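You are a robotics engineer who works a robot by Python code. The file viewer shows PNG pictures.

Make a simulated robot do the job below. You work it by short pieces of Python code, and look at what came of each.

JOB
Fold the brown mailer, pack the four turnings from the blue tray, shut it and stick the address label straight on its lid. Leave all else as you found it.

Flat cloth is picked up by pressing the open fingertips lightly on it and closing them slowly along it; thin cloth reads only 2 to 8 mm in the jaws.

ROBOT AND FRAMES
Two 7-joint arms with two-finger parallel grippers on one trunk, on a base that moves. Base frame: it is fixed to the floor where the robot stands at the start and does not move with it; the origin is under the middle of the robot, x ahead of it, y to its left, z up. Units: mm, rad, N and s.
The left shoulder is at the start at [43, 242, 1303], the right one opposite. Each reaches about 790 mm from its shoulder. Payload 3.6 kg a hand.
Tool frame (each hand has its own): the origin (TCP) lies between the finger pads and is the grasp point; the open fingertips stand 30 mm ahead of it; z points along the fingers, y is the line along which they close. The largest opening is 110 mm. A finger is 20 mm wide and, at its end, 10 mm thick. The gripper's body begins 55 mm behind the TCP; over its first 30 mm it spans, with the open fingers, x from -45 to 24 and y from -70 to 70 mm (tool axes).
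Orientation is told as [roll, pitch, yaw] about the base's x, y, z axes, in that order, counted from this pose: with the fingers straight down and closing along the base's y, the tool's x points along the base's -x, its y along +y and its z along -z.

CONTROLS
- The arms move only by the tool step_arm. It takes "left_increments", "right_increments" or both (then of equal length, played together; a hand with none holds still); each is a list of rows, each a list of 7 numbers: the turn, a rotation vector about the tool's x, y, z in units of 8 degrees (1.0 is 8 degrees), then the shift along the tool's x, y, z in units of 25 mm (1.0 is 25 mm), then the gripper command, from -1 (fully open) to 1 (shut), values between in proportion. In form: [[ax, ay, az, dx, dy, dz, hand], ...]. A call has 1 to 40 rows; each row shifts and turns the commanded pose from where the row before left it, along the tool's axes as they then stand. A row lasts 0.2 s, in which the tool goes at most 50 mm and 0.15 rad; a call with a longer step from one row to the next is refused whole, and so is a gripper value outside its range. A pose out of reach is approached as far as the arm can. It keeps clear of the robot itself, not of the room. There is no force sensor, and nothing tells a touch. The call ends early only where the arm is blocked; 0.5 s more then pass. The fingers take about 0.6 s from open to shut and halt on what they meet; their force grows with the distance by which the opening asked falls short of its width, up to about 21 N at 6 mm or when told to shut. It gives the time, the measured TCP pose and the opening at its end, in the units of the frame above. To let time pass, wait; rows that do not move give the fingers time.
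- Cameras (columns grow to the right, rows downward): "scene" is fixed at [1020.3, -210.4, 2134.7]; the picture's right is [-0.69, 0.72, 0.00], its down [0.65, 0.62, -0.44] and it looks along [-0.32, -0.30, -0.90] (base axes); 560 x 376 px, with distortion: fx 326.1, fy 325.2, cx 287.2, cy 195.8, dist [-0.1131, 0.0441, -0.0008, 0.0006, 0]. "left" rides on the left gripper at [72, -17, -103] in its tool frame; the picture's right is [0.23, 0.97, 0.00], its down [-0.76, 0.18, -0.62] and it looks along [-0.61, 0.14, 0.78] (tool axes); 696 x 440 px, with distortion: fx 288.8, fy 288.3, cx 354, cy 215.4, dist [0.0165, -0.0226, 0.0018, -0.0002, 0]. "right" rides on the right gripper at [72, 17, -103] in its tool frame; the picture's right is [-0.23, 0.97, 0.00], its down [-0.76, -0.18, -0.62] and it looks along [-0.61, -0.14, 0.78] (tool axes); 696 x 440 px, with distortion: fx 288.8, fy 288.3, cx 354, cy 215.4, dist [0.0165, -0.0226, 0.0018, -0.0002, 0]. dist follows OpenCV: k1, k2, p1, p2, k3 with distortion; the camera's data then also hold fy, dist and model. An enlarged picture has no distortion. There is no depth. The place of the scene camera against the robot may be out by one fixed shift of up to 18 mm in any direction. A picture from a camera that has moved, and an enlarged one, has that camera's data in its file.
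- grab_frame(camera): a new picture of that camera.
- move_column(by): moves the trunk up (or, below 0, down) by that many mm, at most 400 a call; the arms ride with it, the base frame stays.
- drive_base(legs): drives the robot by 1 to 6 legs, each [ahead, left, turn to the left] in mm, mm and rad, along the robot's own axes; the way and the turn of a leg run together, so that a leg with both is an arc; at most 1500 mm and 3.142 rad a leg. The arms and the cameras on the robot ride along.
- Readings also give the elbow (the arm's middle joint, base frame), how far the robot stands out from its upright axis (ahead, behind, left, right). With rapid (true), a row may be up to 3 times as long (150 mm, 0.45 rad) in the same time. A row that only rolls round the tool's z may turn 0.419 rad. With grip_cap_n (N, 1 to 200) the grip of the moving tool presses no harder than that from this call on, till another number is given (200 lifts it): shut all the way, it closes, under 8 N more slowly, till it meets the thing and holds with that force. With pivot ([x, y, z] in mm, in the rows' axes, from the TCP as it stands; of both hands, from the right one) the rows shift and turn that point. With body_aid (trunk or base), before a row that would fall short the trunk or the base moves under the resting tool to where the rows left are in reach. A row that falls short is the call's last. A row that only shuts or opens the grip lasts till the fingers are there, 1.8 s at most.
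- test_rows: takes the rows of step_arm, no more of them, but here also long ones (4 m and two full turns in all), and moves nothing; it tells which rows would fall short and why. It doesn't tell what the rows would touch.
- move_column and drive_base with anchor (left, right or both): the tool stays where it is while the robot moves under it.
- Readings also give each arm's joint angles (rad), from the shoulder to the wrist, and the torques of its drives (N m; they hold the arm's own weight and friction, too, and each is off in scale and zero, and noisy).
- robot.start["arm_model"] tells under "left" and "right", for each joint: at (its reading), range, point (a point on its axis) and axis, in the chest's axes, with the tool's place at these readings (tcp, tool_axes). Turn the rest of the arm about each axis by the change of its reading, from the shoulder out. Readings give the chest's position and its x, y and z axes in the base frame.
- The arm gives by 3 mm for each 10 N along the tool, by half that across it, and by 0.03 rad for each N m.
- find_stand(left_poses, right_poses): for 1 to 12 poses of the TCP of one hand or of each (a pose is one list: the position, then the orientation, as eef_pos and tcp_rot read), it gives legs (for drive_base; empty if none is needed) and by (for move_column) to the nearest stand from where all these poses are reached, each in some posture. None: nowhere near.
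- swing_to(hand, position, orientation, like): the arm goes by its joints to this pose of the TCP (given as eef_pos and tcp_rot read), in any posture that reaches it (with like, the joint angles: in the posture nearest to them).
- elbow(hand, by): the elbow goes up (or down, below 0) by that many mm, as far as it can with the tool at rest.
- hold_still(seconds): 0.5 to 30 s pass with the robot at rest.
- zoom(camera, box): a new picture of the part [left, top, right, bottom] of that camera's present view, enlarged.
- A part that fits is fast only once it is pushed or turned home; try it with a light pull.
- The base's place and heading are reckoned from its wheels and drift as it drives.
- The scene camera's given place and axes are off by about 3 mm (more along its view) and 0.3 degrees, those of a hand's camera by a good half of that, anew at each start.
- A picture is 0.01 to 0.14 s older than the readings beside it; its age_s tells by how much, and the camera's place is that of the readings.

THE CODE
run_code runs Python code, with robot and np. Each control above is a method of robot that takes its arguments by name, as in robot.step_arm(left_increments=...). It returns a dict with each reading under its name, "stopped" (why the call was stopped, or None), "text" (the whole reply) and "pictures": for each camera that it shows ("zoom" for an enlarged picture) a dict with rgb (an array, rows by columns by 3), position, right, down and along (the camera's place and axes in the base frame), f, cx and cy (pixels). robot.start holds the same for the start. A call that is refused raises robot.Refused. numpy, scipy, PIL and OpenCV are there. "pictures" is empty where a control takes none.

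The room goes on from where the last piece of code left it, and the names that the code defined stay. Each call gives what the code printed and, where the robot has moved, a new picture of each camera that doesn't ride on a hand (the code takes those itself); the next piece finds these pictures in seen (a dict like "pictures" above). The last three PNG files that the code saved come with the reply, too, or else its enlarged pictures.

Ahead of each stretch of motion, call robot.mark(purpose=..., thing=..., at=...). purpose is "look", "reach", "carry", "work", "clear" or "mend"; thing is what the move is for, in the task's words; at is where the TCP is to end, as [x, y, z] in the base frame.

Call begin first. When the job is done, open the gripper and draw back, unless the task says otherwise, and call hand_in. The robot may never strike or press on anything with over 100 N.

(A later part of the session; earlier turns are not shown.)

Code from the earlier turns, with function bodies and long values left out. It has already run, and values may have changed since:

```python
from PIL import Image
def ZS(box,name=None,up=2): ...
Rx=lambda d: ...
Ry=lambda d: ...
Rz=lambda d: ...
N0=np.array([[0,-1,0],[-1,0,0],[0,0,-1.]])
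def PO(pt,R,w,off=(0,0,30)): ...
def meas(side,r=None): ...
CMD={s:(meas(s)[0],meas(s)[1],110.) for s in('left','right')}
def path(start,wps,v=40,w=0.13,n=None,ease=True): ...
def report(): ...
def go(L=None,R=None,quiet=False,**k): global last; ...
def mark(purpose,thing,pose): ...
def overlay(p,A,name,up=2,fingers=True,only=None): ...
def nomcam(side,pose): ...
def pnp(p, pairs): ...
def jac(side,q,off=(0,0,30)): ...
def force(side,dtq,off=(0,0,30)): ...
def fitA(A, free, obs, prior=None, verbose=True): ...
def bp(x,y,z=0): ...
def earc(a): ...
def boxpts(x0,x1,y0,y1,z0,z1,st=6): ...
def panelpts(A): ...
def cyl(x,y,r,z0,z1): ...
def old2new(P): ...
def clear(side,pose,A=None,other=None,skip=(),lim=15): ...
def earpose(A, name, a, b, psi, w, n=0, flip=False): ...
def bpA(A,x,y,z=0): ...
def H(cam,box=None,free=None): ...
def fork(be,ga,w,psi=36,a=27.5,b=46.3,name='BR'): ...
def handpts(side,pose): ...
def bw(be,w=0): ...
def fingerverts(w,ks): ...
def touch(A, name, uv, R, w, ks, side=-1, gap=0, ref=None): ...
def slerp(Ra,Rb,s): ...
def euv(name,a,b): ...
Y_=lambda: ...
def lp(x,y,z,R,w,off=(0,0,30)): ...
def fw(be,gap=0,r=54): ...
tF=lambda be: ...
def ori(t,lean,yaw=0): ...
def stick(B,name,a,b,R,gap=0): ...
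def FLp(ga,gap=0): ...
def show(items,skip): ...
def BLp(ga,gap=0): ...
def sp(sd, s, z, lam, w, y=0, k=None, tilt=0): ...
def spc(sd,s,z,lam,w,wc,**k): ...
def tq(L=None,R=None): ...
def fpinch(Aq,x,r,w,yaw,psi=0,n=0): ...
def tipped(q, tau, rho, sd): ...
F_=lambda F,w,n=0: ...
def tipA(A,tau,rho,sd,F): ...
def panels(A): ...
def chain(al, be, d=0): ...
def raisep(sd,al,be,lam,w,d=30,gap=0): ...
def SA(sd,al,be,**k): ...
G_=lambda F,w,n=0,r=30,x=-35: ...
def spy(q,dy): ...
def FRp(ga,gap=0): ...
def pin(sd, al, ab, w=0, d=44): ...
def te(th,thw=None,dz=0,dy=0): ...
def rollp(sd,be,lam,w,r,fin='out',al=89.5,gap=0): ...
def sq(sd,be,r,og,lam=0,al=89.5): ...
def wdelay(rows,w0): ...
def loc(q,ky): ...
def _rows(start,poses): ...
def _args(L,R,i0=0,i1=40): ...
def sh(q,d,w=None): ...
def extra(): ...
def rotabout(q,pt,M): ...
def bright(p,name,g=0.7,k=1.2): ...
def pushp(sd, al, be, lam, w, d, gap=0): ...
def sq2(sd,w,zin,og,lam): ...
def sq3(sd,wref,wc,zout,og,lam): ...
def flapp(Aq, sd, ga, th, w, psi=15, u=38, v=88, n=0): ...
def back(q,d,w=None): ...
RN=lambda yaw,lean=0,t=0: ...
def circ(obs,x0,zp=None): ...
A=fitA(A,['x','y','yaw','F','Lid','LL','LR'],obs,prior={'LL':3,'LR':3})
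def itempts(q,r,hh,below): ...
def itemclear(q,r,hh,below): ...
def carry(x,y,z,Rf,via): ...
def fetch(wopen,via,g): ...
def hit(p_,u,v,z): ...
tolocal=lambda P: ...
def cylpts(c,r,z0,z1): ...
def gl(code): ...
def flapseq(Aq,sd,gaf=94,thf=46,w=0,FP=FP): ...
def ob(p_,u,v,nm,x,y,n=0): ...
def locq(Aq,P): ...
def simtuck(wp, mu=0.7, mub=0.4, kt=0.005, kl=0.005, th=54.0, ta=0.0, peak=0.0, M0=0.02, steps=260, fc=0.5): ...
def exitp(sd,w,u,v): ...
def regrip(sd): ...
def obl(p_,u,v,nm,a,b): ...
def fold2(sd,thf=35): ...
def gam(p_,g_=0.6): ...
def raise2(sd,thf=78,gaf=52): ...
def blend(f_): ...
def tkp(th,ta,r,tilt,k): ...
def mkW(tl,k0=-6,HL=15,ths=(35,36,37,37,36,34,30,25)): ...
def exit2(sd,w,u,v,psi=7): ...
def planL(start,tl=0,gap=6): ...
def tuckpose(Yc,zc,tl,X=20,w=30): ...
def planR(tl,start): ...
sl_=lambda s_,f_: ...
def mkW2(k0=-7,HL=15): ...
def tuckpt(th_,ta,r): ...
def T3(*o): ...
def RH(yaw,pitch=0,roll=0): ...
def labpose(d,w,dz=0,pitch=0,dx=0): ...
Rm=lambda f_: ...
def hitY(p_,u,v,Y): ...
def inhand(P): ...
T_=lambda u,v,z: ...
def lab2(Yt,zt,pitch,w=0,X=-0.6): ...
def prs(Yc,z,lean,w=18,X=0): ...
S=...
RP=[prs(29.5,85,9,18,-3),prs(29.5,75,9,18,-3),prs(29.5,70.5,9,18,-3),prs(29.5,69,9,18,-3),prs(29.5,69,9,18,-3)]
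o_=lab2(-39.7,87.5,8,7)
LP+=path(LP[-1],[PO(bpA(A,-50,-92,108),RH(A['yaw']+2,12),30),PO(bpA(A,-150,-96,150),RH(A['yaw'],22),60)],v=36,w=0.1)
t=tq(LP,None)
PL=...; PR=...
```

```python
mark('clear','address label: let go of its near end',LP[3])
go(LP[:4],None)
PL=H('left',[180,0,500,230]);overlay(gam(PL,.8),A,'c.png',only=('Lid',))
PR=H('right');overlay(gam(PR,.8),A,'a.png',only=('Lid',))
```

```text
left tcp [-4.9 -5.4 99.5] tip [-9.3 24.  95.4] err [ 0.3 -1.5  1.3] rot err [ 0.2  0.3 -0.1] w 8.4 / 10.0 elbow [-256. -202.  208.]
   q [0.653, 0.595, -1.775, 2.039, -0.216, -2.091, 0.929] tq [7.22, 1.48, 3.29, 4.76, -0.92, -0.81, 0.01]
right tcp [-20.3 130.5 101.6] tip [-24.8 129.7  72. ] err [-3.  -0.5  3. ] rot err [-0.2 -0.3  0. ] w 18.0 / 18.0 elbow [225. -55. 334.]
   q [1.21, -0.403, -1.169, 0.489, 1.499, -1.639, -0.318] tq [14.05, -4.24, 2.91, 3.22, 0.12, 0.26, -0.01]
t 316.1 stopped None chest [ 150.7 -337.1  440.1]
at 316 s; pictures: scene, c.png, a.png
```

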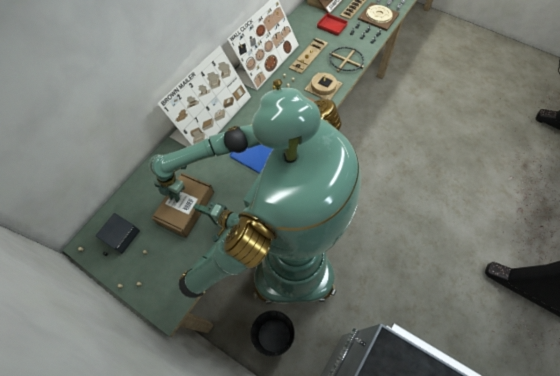

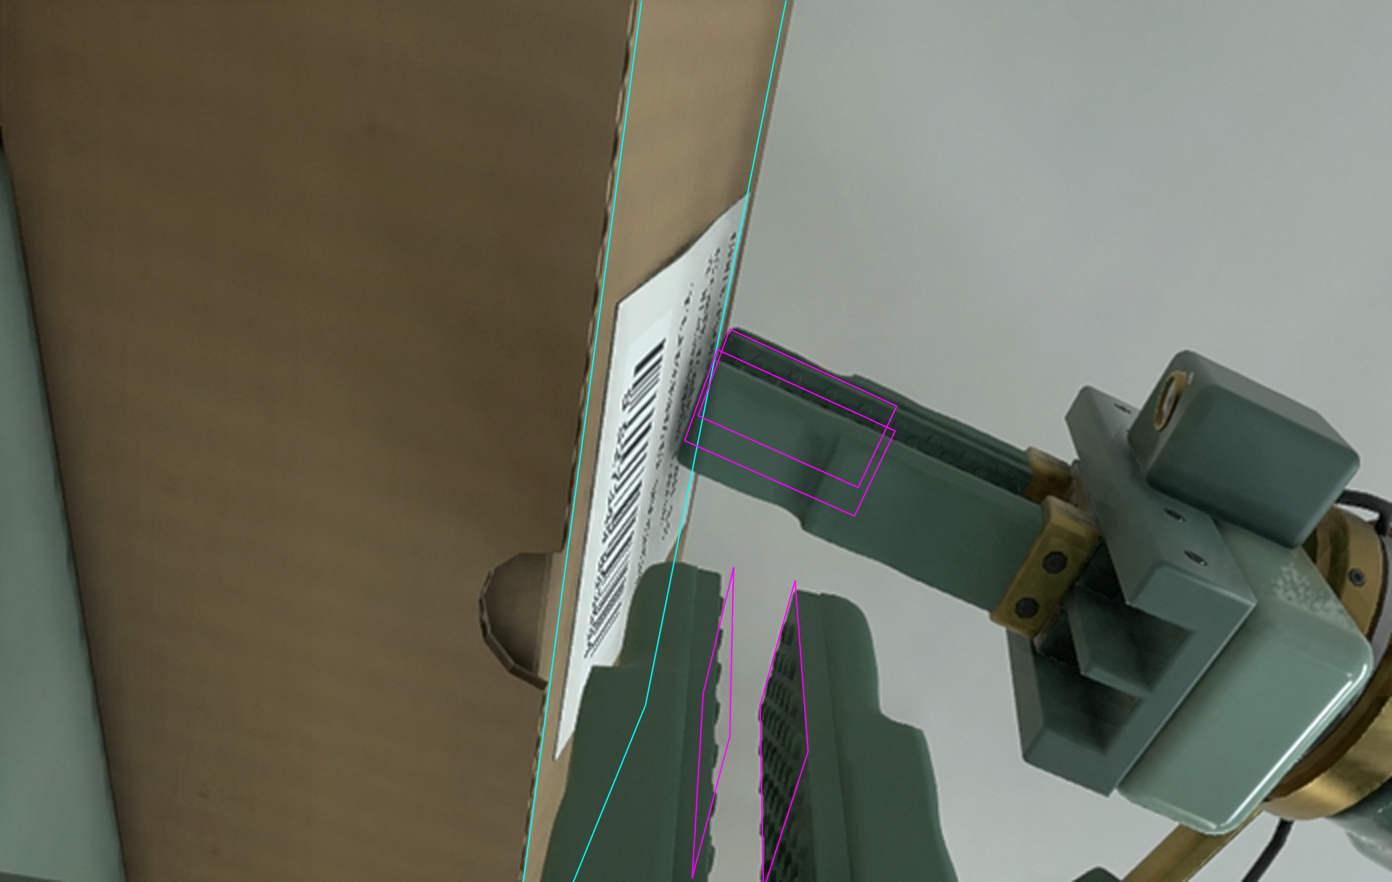

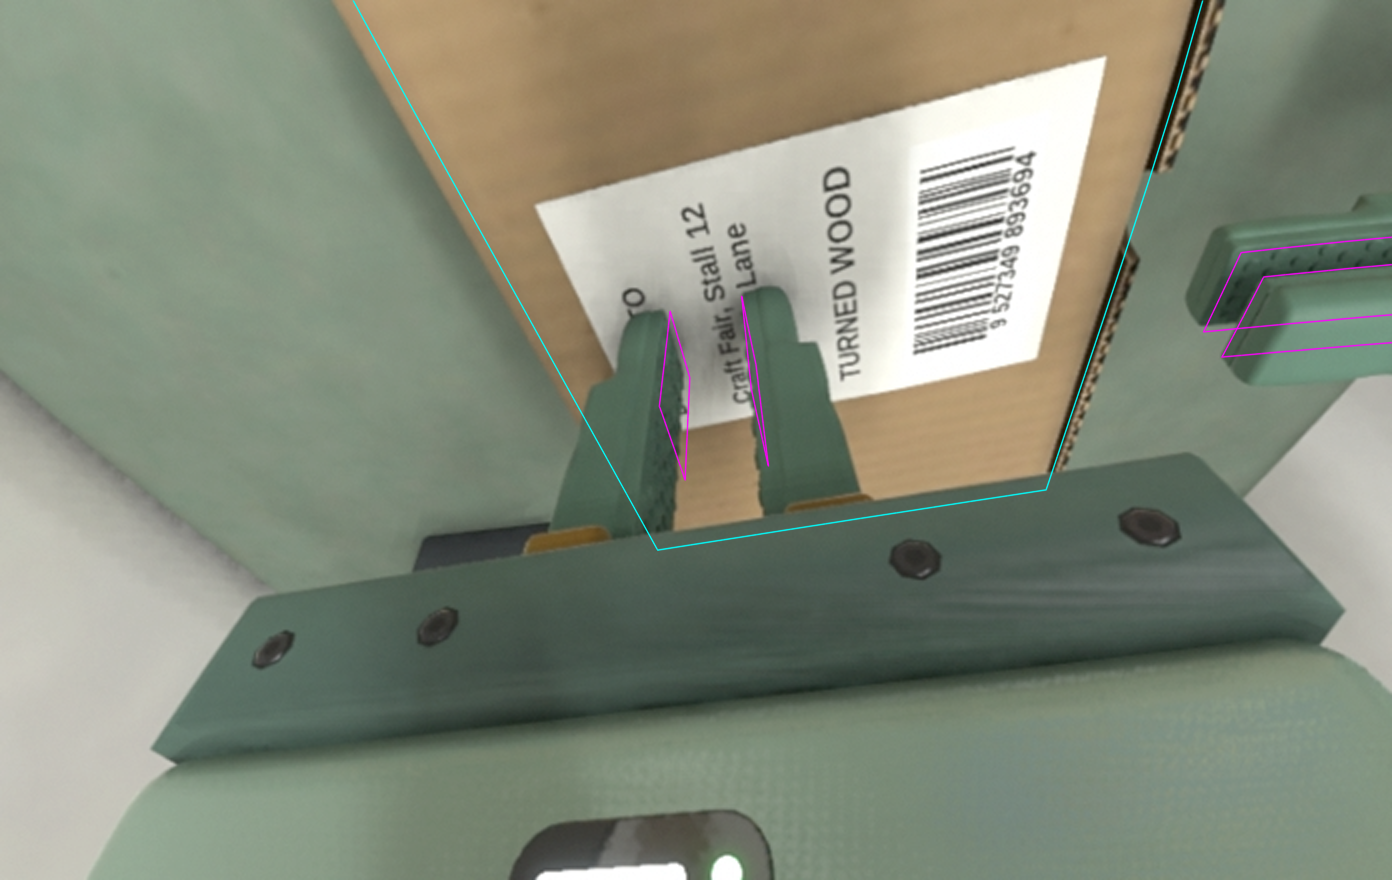

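```python
c0_=[hit(PR,u,v,71) for u,v in((535,205),(1106,57),(1036,359))];print([np.round(locq(A,P)[:2],1).tolist() for P in c0_])
LP=path(CMD['left'],[PO(bpA(A,-60,-88,108),RH(A['yaw']+1,10),35),PO(bpA(A,-200,-70,140),RH(A['yaw']-2,12),80)],v=38,w=0.1)
for q in LP: print(loc(q,0),round(q[2]),clear('left',q,A,CMD['right'],lim=15))
RP=[prs(29.5-12*f_,69,9,18,-3) for f_ in np.linspace(0,1,len(LP)+1)[1:]]
t=tq(LP,RP);print(t)
if t.startswith('every'):
    mark('work','smooth the address label down',prs(-33,67.5,9,18,-3))
    go(LP,RP)
    PR=H('right');overlay(gam(PR,.8),A,'a.png',only=('Lid',))
    S=ZS([148,170,220,240]);overlay(gam(S,.8),A,'b.png',only=('Lid',))
```

```text
[[37.0, 58.4], [38.7, -53.9], [-35.6, -54.5]]
[-20.8 -81.   98. ] 17 ['f--F 11']
[-50.6 -88.1 105.7] 31 []
[-79.6 -85.8 113.1] 42 []
[-108.8  -82.4  120.3] 51 []
[-138.6  -78.6  127.2] 61 []
[-168.9  -74.4  133.8] 70 []
[-190.6  -71.4  138.2] 77 []
[-200.  -70.  140.] 80 []
every row is in reach
left tcp [-198.6  -27.3  147.2] tip [-201.9    1.9  141.1] err [ 0.7 -1.5  1. ] rot err [0.2 0.2 0.2] w 79.9 / 80.0 elbow [-396. -294.  364.]
   q [0.908, 1.326, -1.972, 2.32, -0.483, -1.564, 0.997] tq [5.46, 6.7, 3.23, 3.97, -0.68, -0.83, -0.01]
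right tcp [-17.9 119.1 100.4] tip [-22.5 118.4  70.8] err [-2.4  0.   1.8] rot err [ 0.  -0.2  0.1] w 18.6 / 18.0 elbow [243. -48. 320.]
   q [1.168, -0.337, -1.187, 0.658, 1.499, -1.689, -0.211] tq [12.61, -4.49, 3.25, 2.7, 0.43, -0.08, -0.01]
t 318.2 stopped None chest [ 150.3 -336.9  440. ]
at 318 s; pictures: scene, a.png, b.png
```

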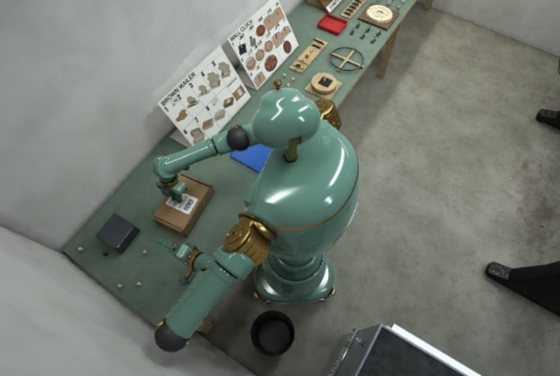

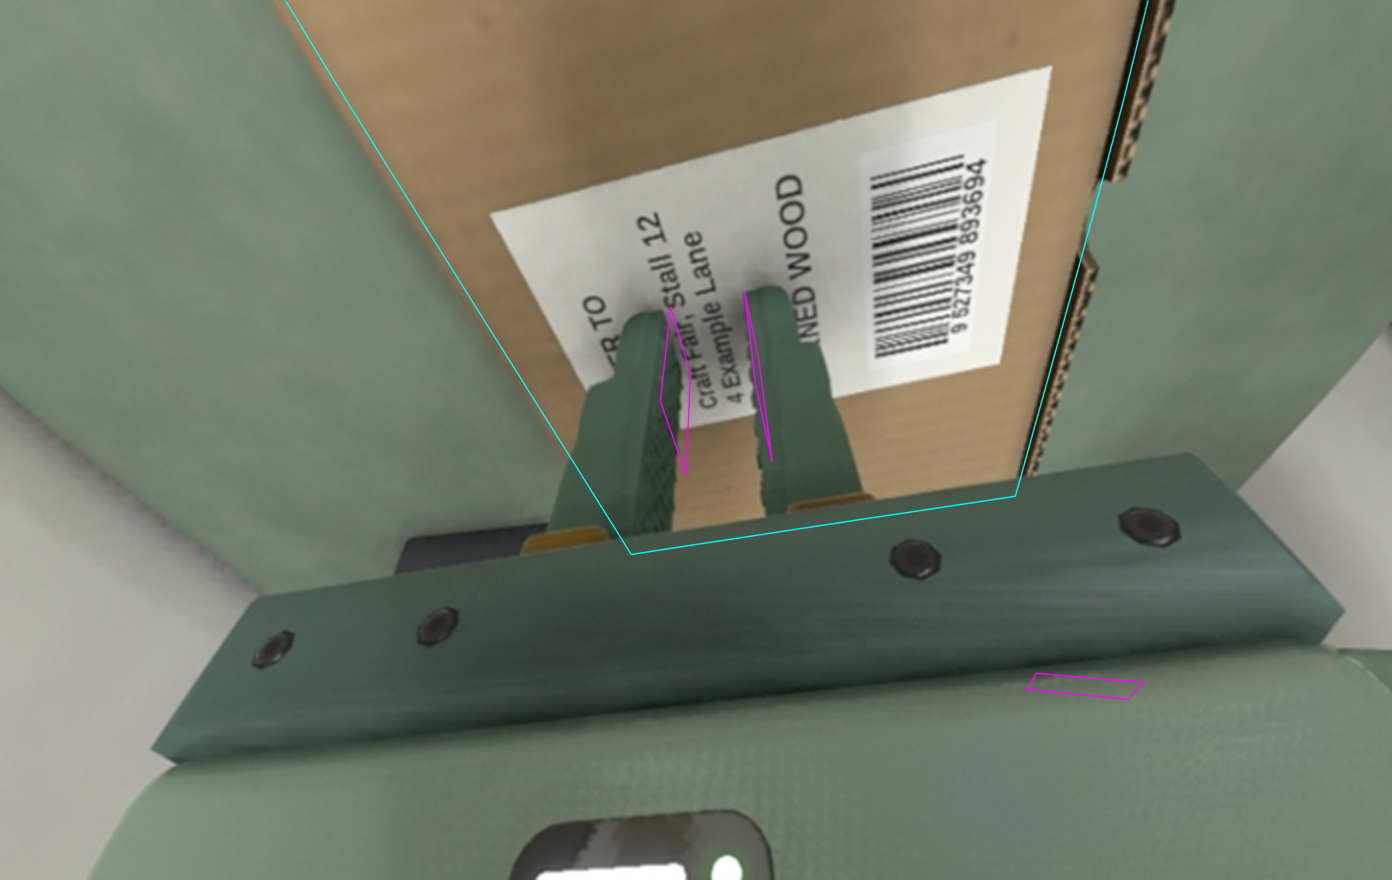

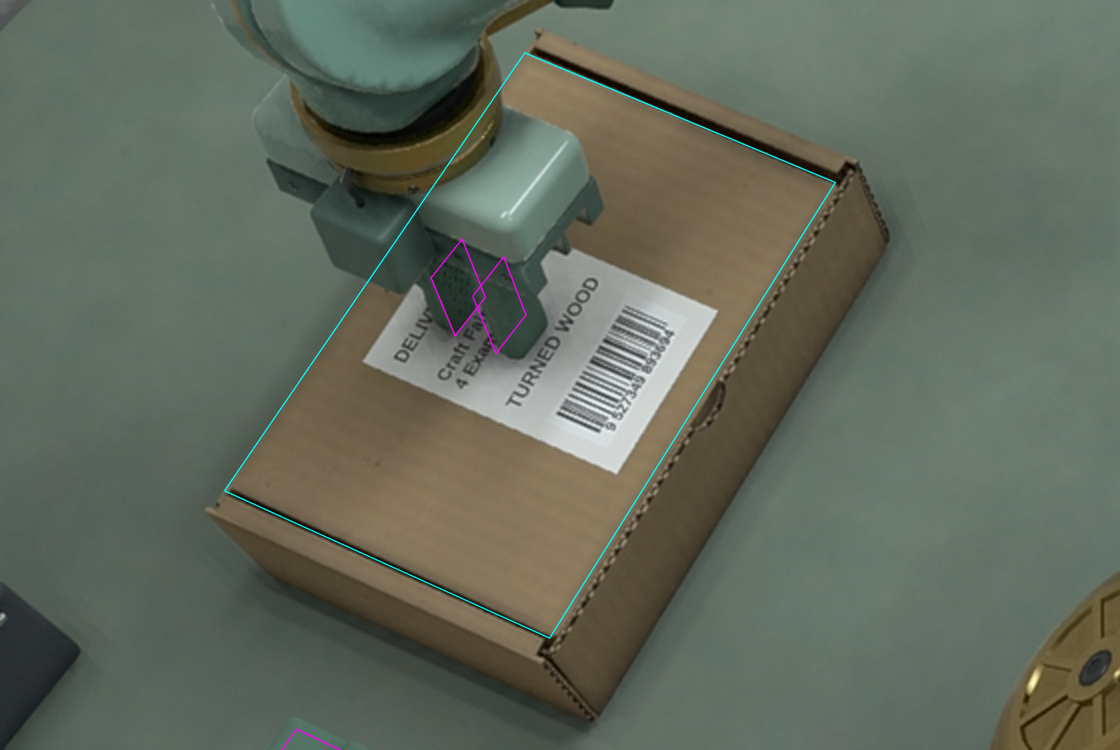

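```python
RP=[prs(Y_c,z_,9,18,-3) for Y_c,z_ in((11,68.3),(1,67.8),(-9,67.3),(-19,66.9),(-28,66.5),(-33,66.2),(-33,65.8),(-33,65.8))]
go(None,RP)
PR=H('right');overlay(gam(PR,.8),A,'a.png',only=('Lid',))
S=ZS([148,170,220,240]);overlay(gam(S,.8),A,'b.png',only=('Lid',))
```

```text
left tcp [-198.3  -27.4  147.6] tip [-201.7    1.8  141.5] err [ 1.  -1.6  1.4] rot err [0.2 0.2 0.3] w 79.9 / 80.0 elbow [-396. -294.  364.]
   q [0.908, 1.326, -1.972, 2.321, -0.482, -1.566, 0.997] tq [5.24, 6.21, 2.95, 3.61, -0.76, -0.76, 0.05]
right tcp [-10.   70.1 100. ] tip [-14.5  69.5  70.4] err [-1.7  1.   4.6] rot err [ 0.3 -0.1  0.1] w 19.3 / 18.0 elbow [281. -44. 288.]
   q [1.07, -0.195, -1.241, 1.065, 1.517, -1.819, 0.073] tq [8.83, -4.92, 2.69, 2.62, 0.92, 0.0, 0.07]
t 319.9 stopped None chest [ 150.5 -337.   440.1]
at 320 s; pictures: scene, a.png, b.png
```

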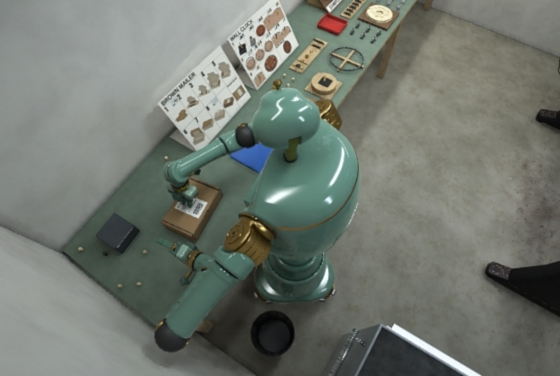

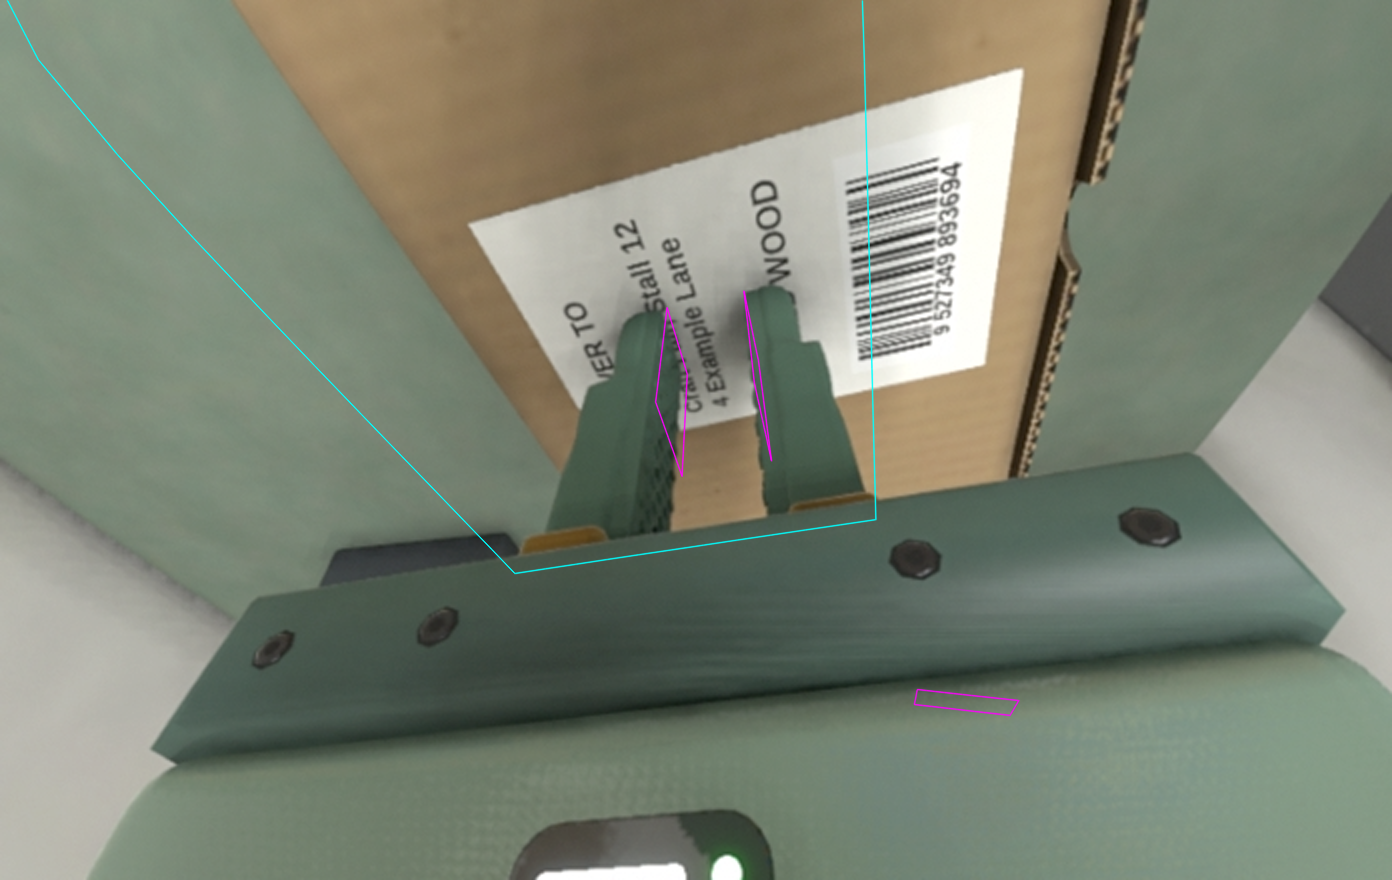

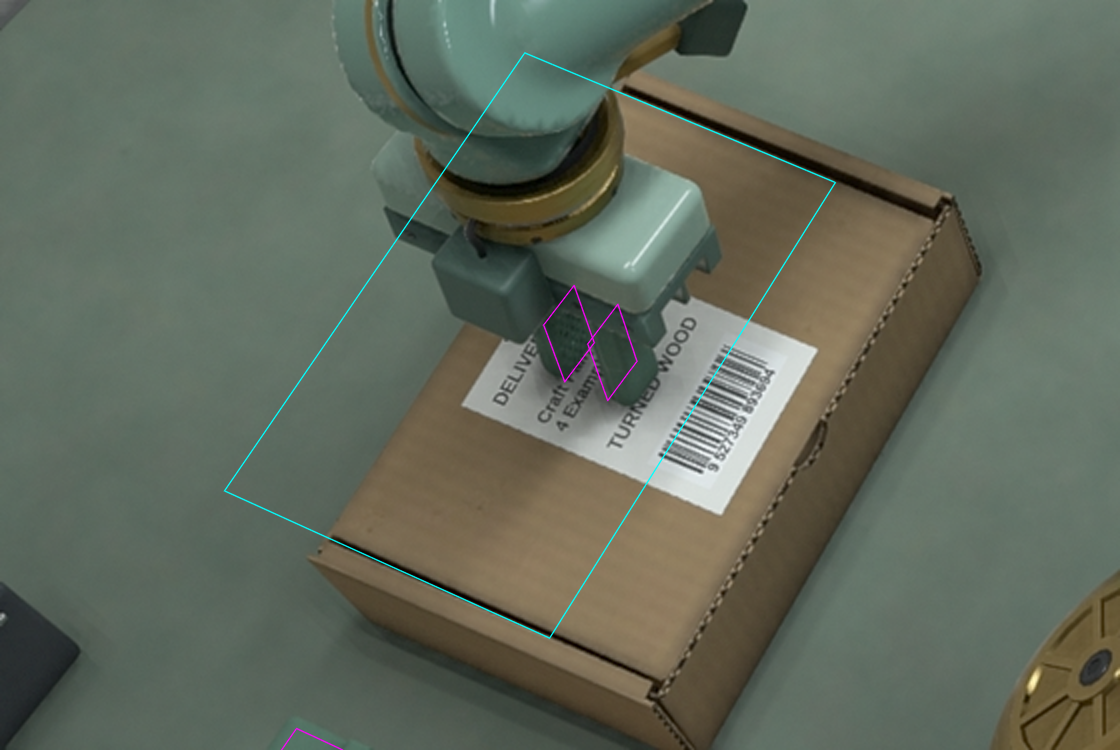

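```python
oT=[ob(S,934,218,'Lid',105.3,290.3,-2.5),ob(S,653,682,'Lid',-105.3,290.3,-2.5),ob(S,331,536,'Lid',-105.3,145.2,-2.5),ob(S,951,199,'F',112.9,-145.5,-1.25),ob(S,652,697,'F',-112.9,-145.5,-1.25)]
A2=fitA({**A,'y':58,'x':-8},['x','y','yaw','F'],oT,{'F':1});A.update(A2);A['y']+=0.8
print([np.round(locq(A,hit(S,u,v,69))[:2],1).tolist() for u,v in((461,406),(722,515),(818,349))],loc(meas('right'),0))
q0=CMD['right'];up_=(q0[0]+[0,0,11],q0[1],18.)
RP=[up_,prs(-6,82,9,18,-3),prs(-27,81,9,18,-3),prs(-31,73,9,18,-3),prs(-31,67.5,9,18,-3),prs(-31,65,9,18,-3),prs(-31,65,9,18,-3),prs(-31,65,9,18,-3)]
t=tq(None,RP);print(t)
if t.startswith('every'):
    mark('work','press the near half of the address label down',RP[-1])
    go(None,RP)
    PR=H('right');overlay(gam(PR,.8),A,'a.png',only=('Lid',))
    S=ZS([153,172,225,245]);overlay(gam(S,.8),A,'b.png',only=('Lid',))
```

```text
{'x': -6.8, 'y': 56.5, 'yaw': 8.8, 'F': 90.1} res [ 0.7  0.5  0.4  1.8 -0.6 -0.  -0.3  2.   1.1 -1.6 -0.6 -0.8 -0.6 -1.3 -0.6]
[[-39.8, 55.2], [-38.7, -60.0], [36.5, -58.7]] [-5.8 13.3 70.4]
every row is in reach
left tcp [-196.3  -27.9  147.9] tip [-199.7    1.3  141.8] err [ 3.  -2.1  1.7] rot err [0.2 0.3 0.2] w 79.9 / 80.0 elbow [-396. -294.  364.]
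   q [0.908, 1.325, -1.972, 2.32, -0.482, -1.566, 0.997] tq [5.42, 6.41, 2.93, 3.6, -0.77, -0.73, 0.04]
right tcp [-1.9 26.3 97.7] tip [-6.5 25.5 68.1] err [-1.5 -0.6  3.1] rot err [-0.1  0.   0.1] w 18.3 / 18.0 elbow [306. -49. 269.]
   q [1.018, -0.119, -1.29, 1.299, 1.539, -1.881, 0.243] tq [10.28, -4.8, 3.61, 2.19, 0.08, 0.39, -0.04]
t 321.6 stopped None chest [ 151.7 -337.8  439.9]
at 322 s; pictures: scene, a.png, b.png
```

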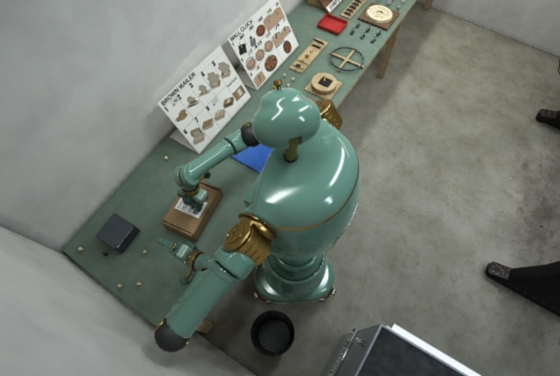

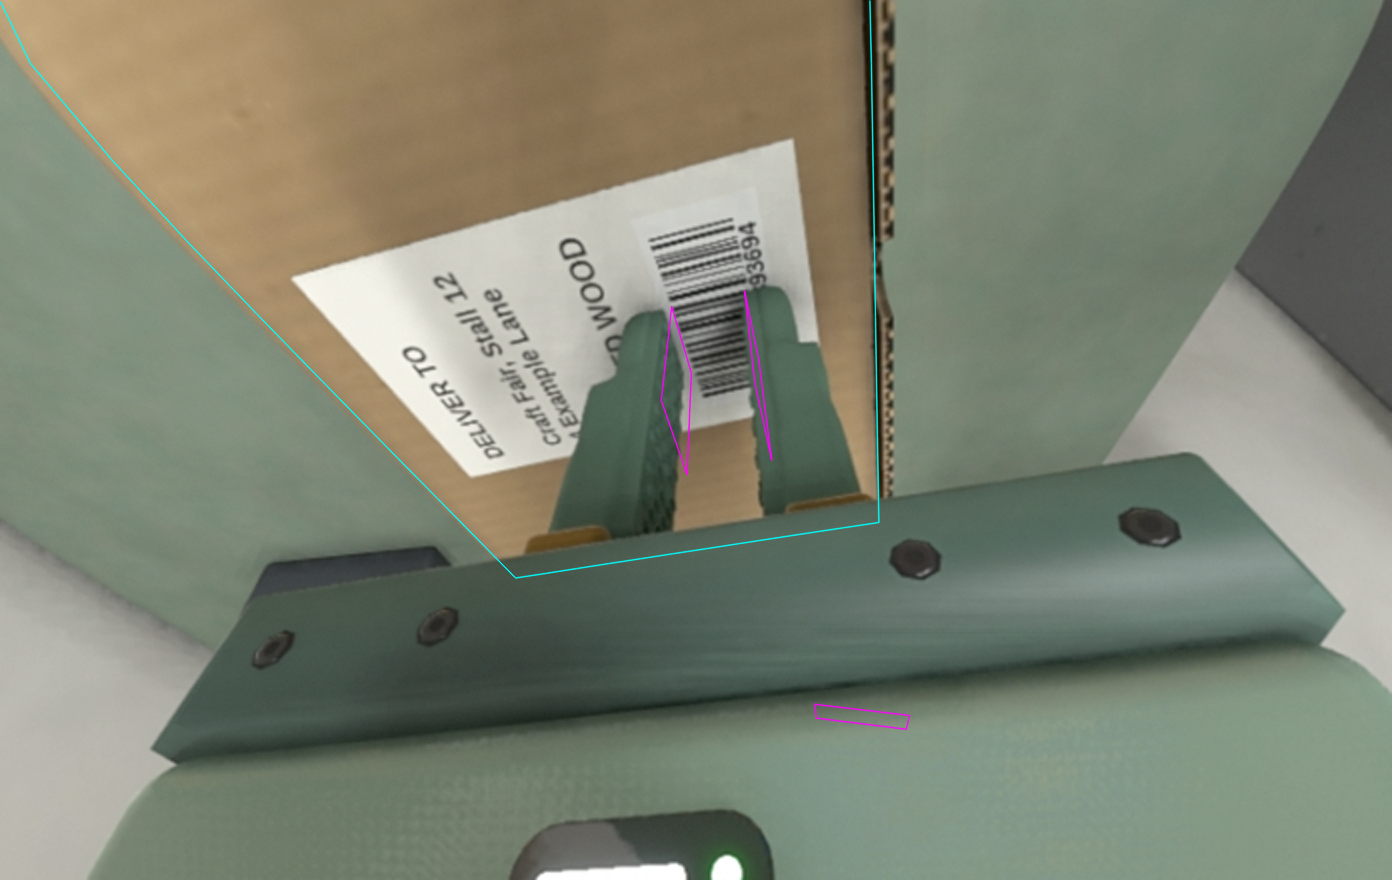

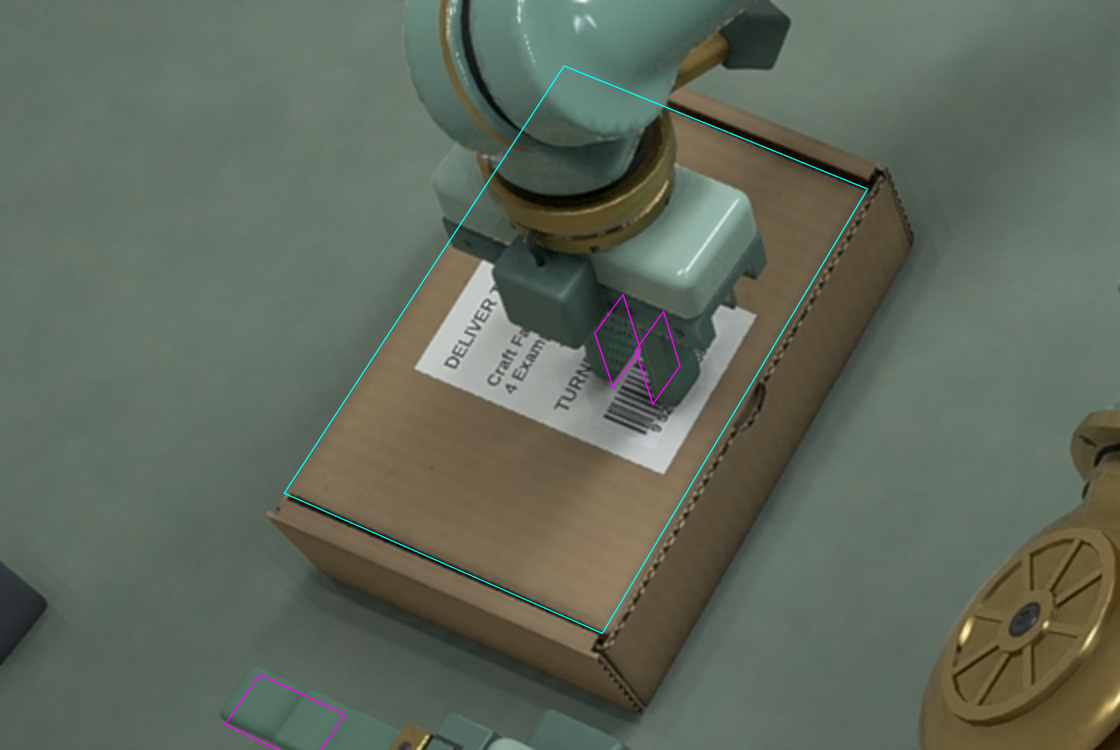

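```python
def prs2(Yc,z,t_,w=18,X=-3): return lp(X,Yc,z,Rx(t_)@Ry(9)@Rz(90)@N0,w)
RP=[prs2(-31,65.2,3),prs2(-31,65.3,5),prs2(-31,65.3,5),prs2(-31,65.3,5)]
go(None,RP)
ZLv=H('left',[180,100,520,330]);overlay(gam(ZLv,.8),None,'c.png',fingers=False)
q0=CMD['right']
endR=lp(215,-30,190,Ry(14)@Rz(80)@N0,80)
RP=[(q0[0]+[0,0,9],q0[1],18.)];RP+=path(RP[0],[prs2(-31,115,4,40,12),endR],v=40,w=0.12)
t=tq(None,RP);print(t)
if t.startswith('every'):
    mark('clear','address label and mailer',endR)
    go(None,RP)
    PR=H('right');overlay(gam(PR,.8),None,'a.png',fingers=False)
    S=ZS([153,172,225,245]);overlay(gam(S,.8),None,'b.png',fingers=False)
```

```text
left tcp [-196.8  -28.   148. ] tip [-200.1    1.2  141.9] err [ 2.5 -2.2  1.8] rot err [0.3 0.2 0.3] w 79.9 / 80.0 elbow [-396. -294.  364.]
   q [0.908, 1.326, -1.972, 2.321, -0.482, -1.566, 0.997] tq [5.28, 6.61, 2.94, 3.57, -0.77, -0.76, 0.05]
right tcp [-1.1 23.1 98. ] tip [-6.1 24.8 68.5] err [-1.1 -1.3  3.2] rot err [-0.3  0.  -0.1] w 18.2 / 18.0 elbow [312. -48. 262.]
   q [1.007, -0.096, -1.323, 1.382, 1.45, -1.861, 0.286] tq [10.84, -3.98, 4.6, 1.95, -0.16, 0.08, -0.09]
t 322.5 stopped None chest [ 151.4 -337.8  439.9]
every row is in reach
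left tcp [-196.8  -27.6  147.8] tip [-200.2    1.6  141.7] err [ 2.5 -1.8  1.6] rot err [0.2 0.2 0.3] w 79.9 / 80.0 elbow [-396. -294.  364.]
   q [0.908, 1.325, -1.972, 2.32, -0.482, -1.566, 0.997] tq [5.35, 6.34, 2.98, 3.62, -0.77, -0.75, 0.06]
right tcp [215.7  62.1 220.4] tip [208.4  60.8 191.3] err [-1.8  0.2  1.3] rot err [-0.2  0.3  0.1] w 79.9 / 80.0 elbow [519. -35. 320.]
   q [1.143, 0.576, -1.075, 1.923, 2.053, -2.059, 0.435] tq [12.94, 0.81, 7.01, 1.57, 0.2, 0.28, -0.07]
t 325.2 stopped None chest [ 149.9 -338.6  440.1]
at 325 s; pictures: scene, c.png, a.png, b.png
```

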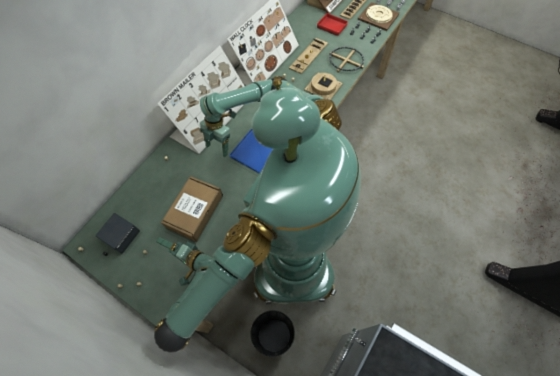

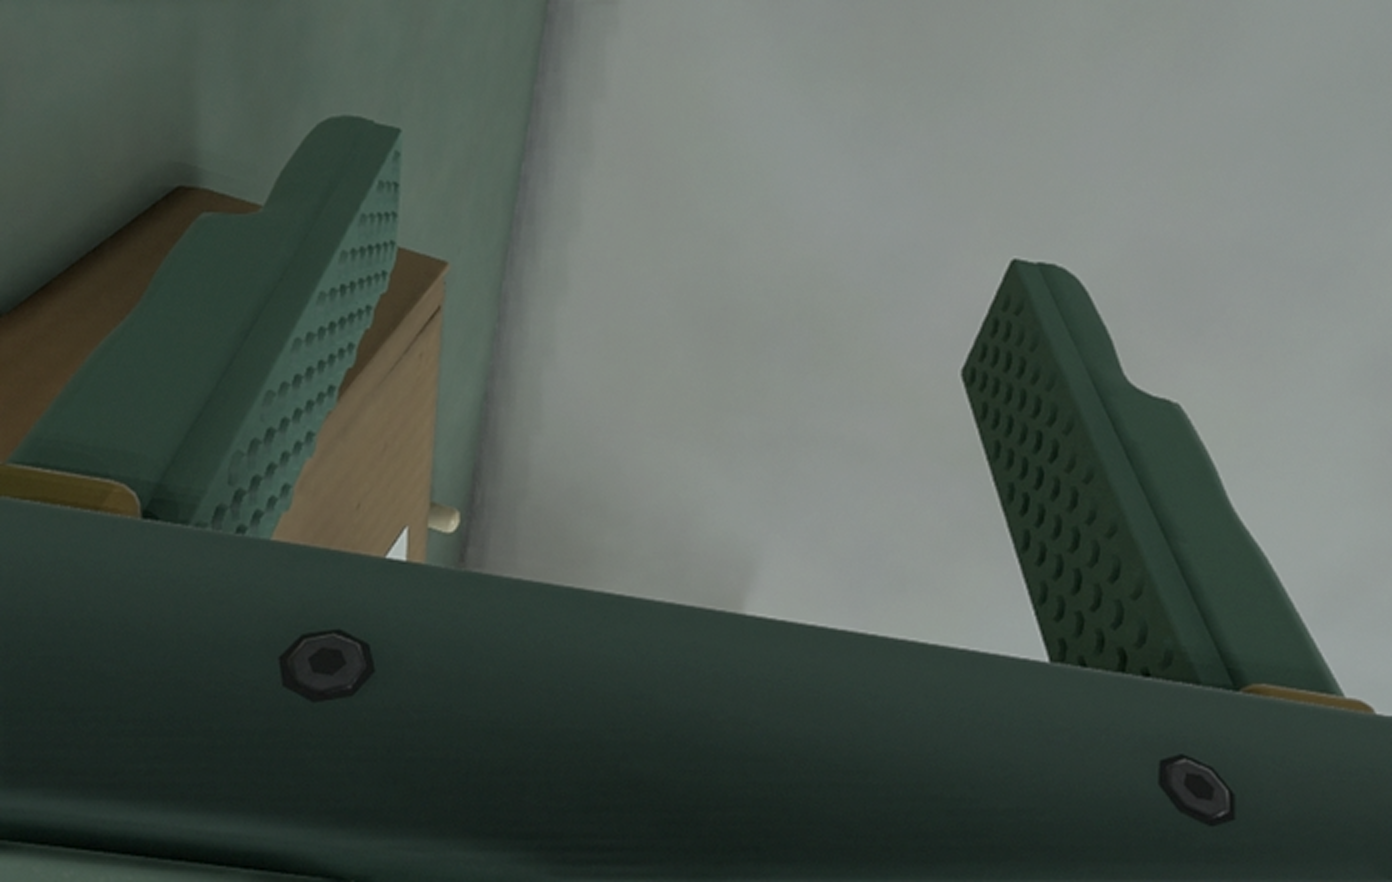

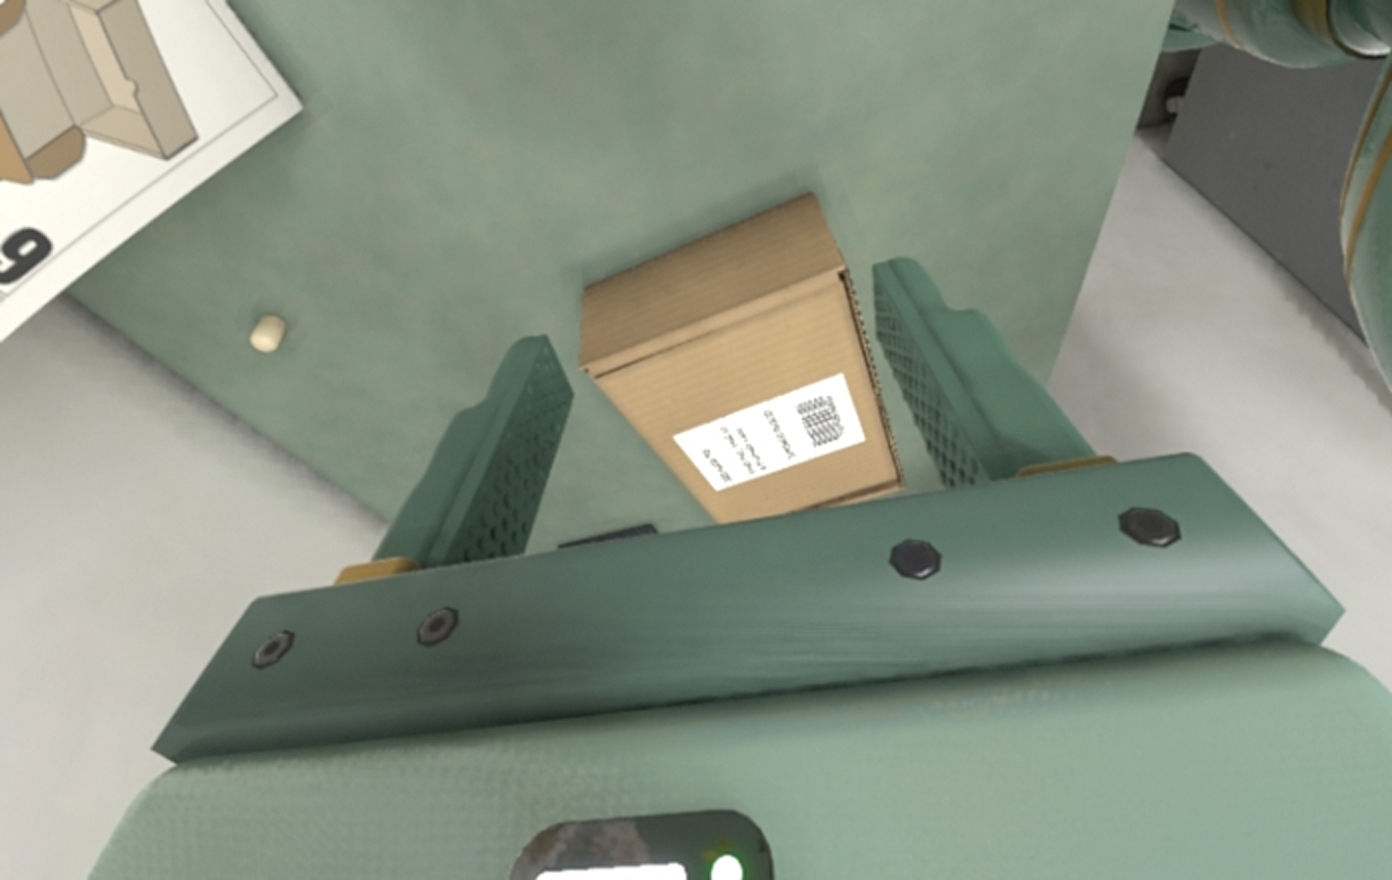

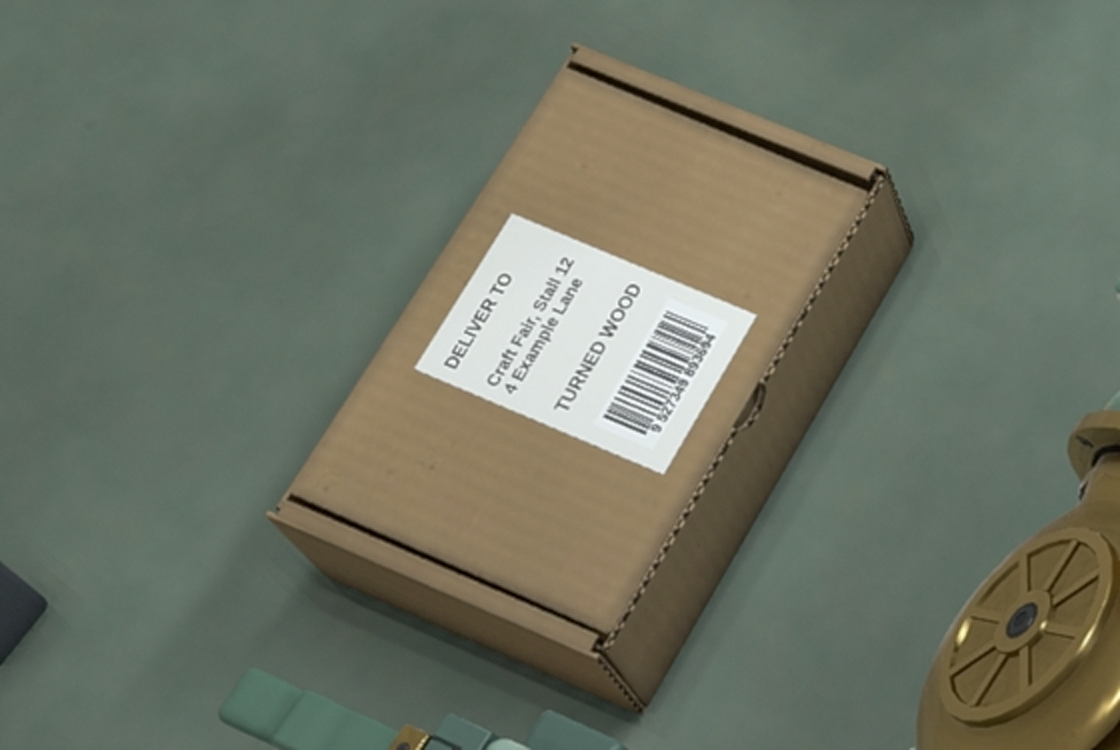

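```python
lab=np.array([hit(S,u,v,z_) for u,v,z_ in((512,213,70),(757,315,67),(665,474,67),(415,368,70))])
lid=np.array([hit(S,u,v,z_) for u,v,z_ in((568,66,70.5),(866,192,66.5),(604,636,66.5),(290,494,70.5))])
def yawof(c): 
    a=[np.arctan2(*(c[0]-c[1])[1::-1])-np.pi/2,np.arctan2(*(c[3]-c[2])[1::-1])-np.pi/2,np.arctan2(*(c[0]-c[3])[1::-1]),np.arctan2(*(c[1]-c[2])[1::-1])];return np.round(np.degrees(a),1)
print('label',yawof(lab),'lid',yawof(lid),'centre off',np.round(lab.mean(0)-lid.mean(0),1))
ZF=H('right',[270,85,480,275]);overlay(gam(ZF,.9),None,'c.png',fingers=False)
s0=robot.start['pictures']['scene']['rgb'];s1=robot.grab_frame(camera='scene')['pictures']['scene']['rgb']
Image.fromarray(np.vstack([s0,s1])).resize((1120,1504),Image.LANCZOS).save('a.png')
ZT=ZS([222,110,330,185]);overlay(gam(ZT,.9),None,'b.png',fingers=False)
```

```text
label [9.3 9.5 9.8 9.9] lid [8.6 8.6 9.  9.1] centre off [-0.2 -1.2  0. ]
at 325 s; pictures: c.png, a.png, b.png
```

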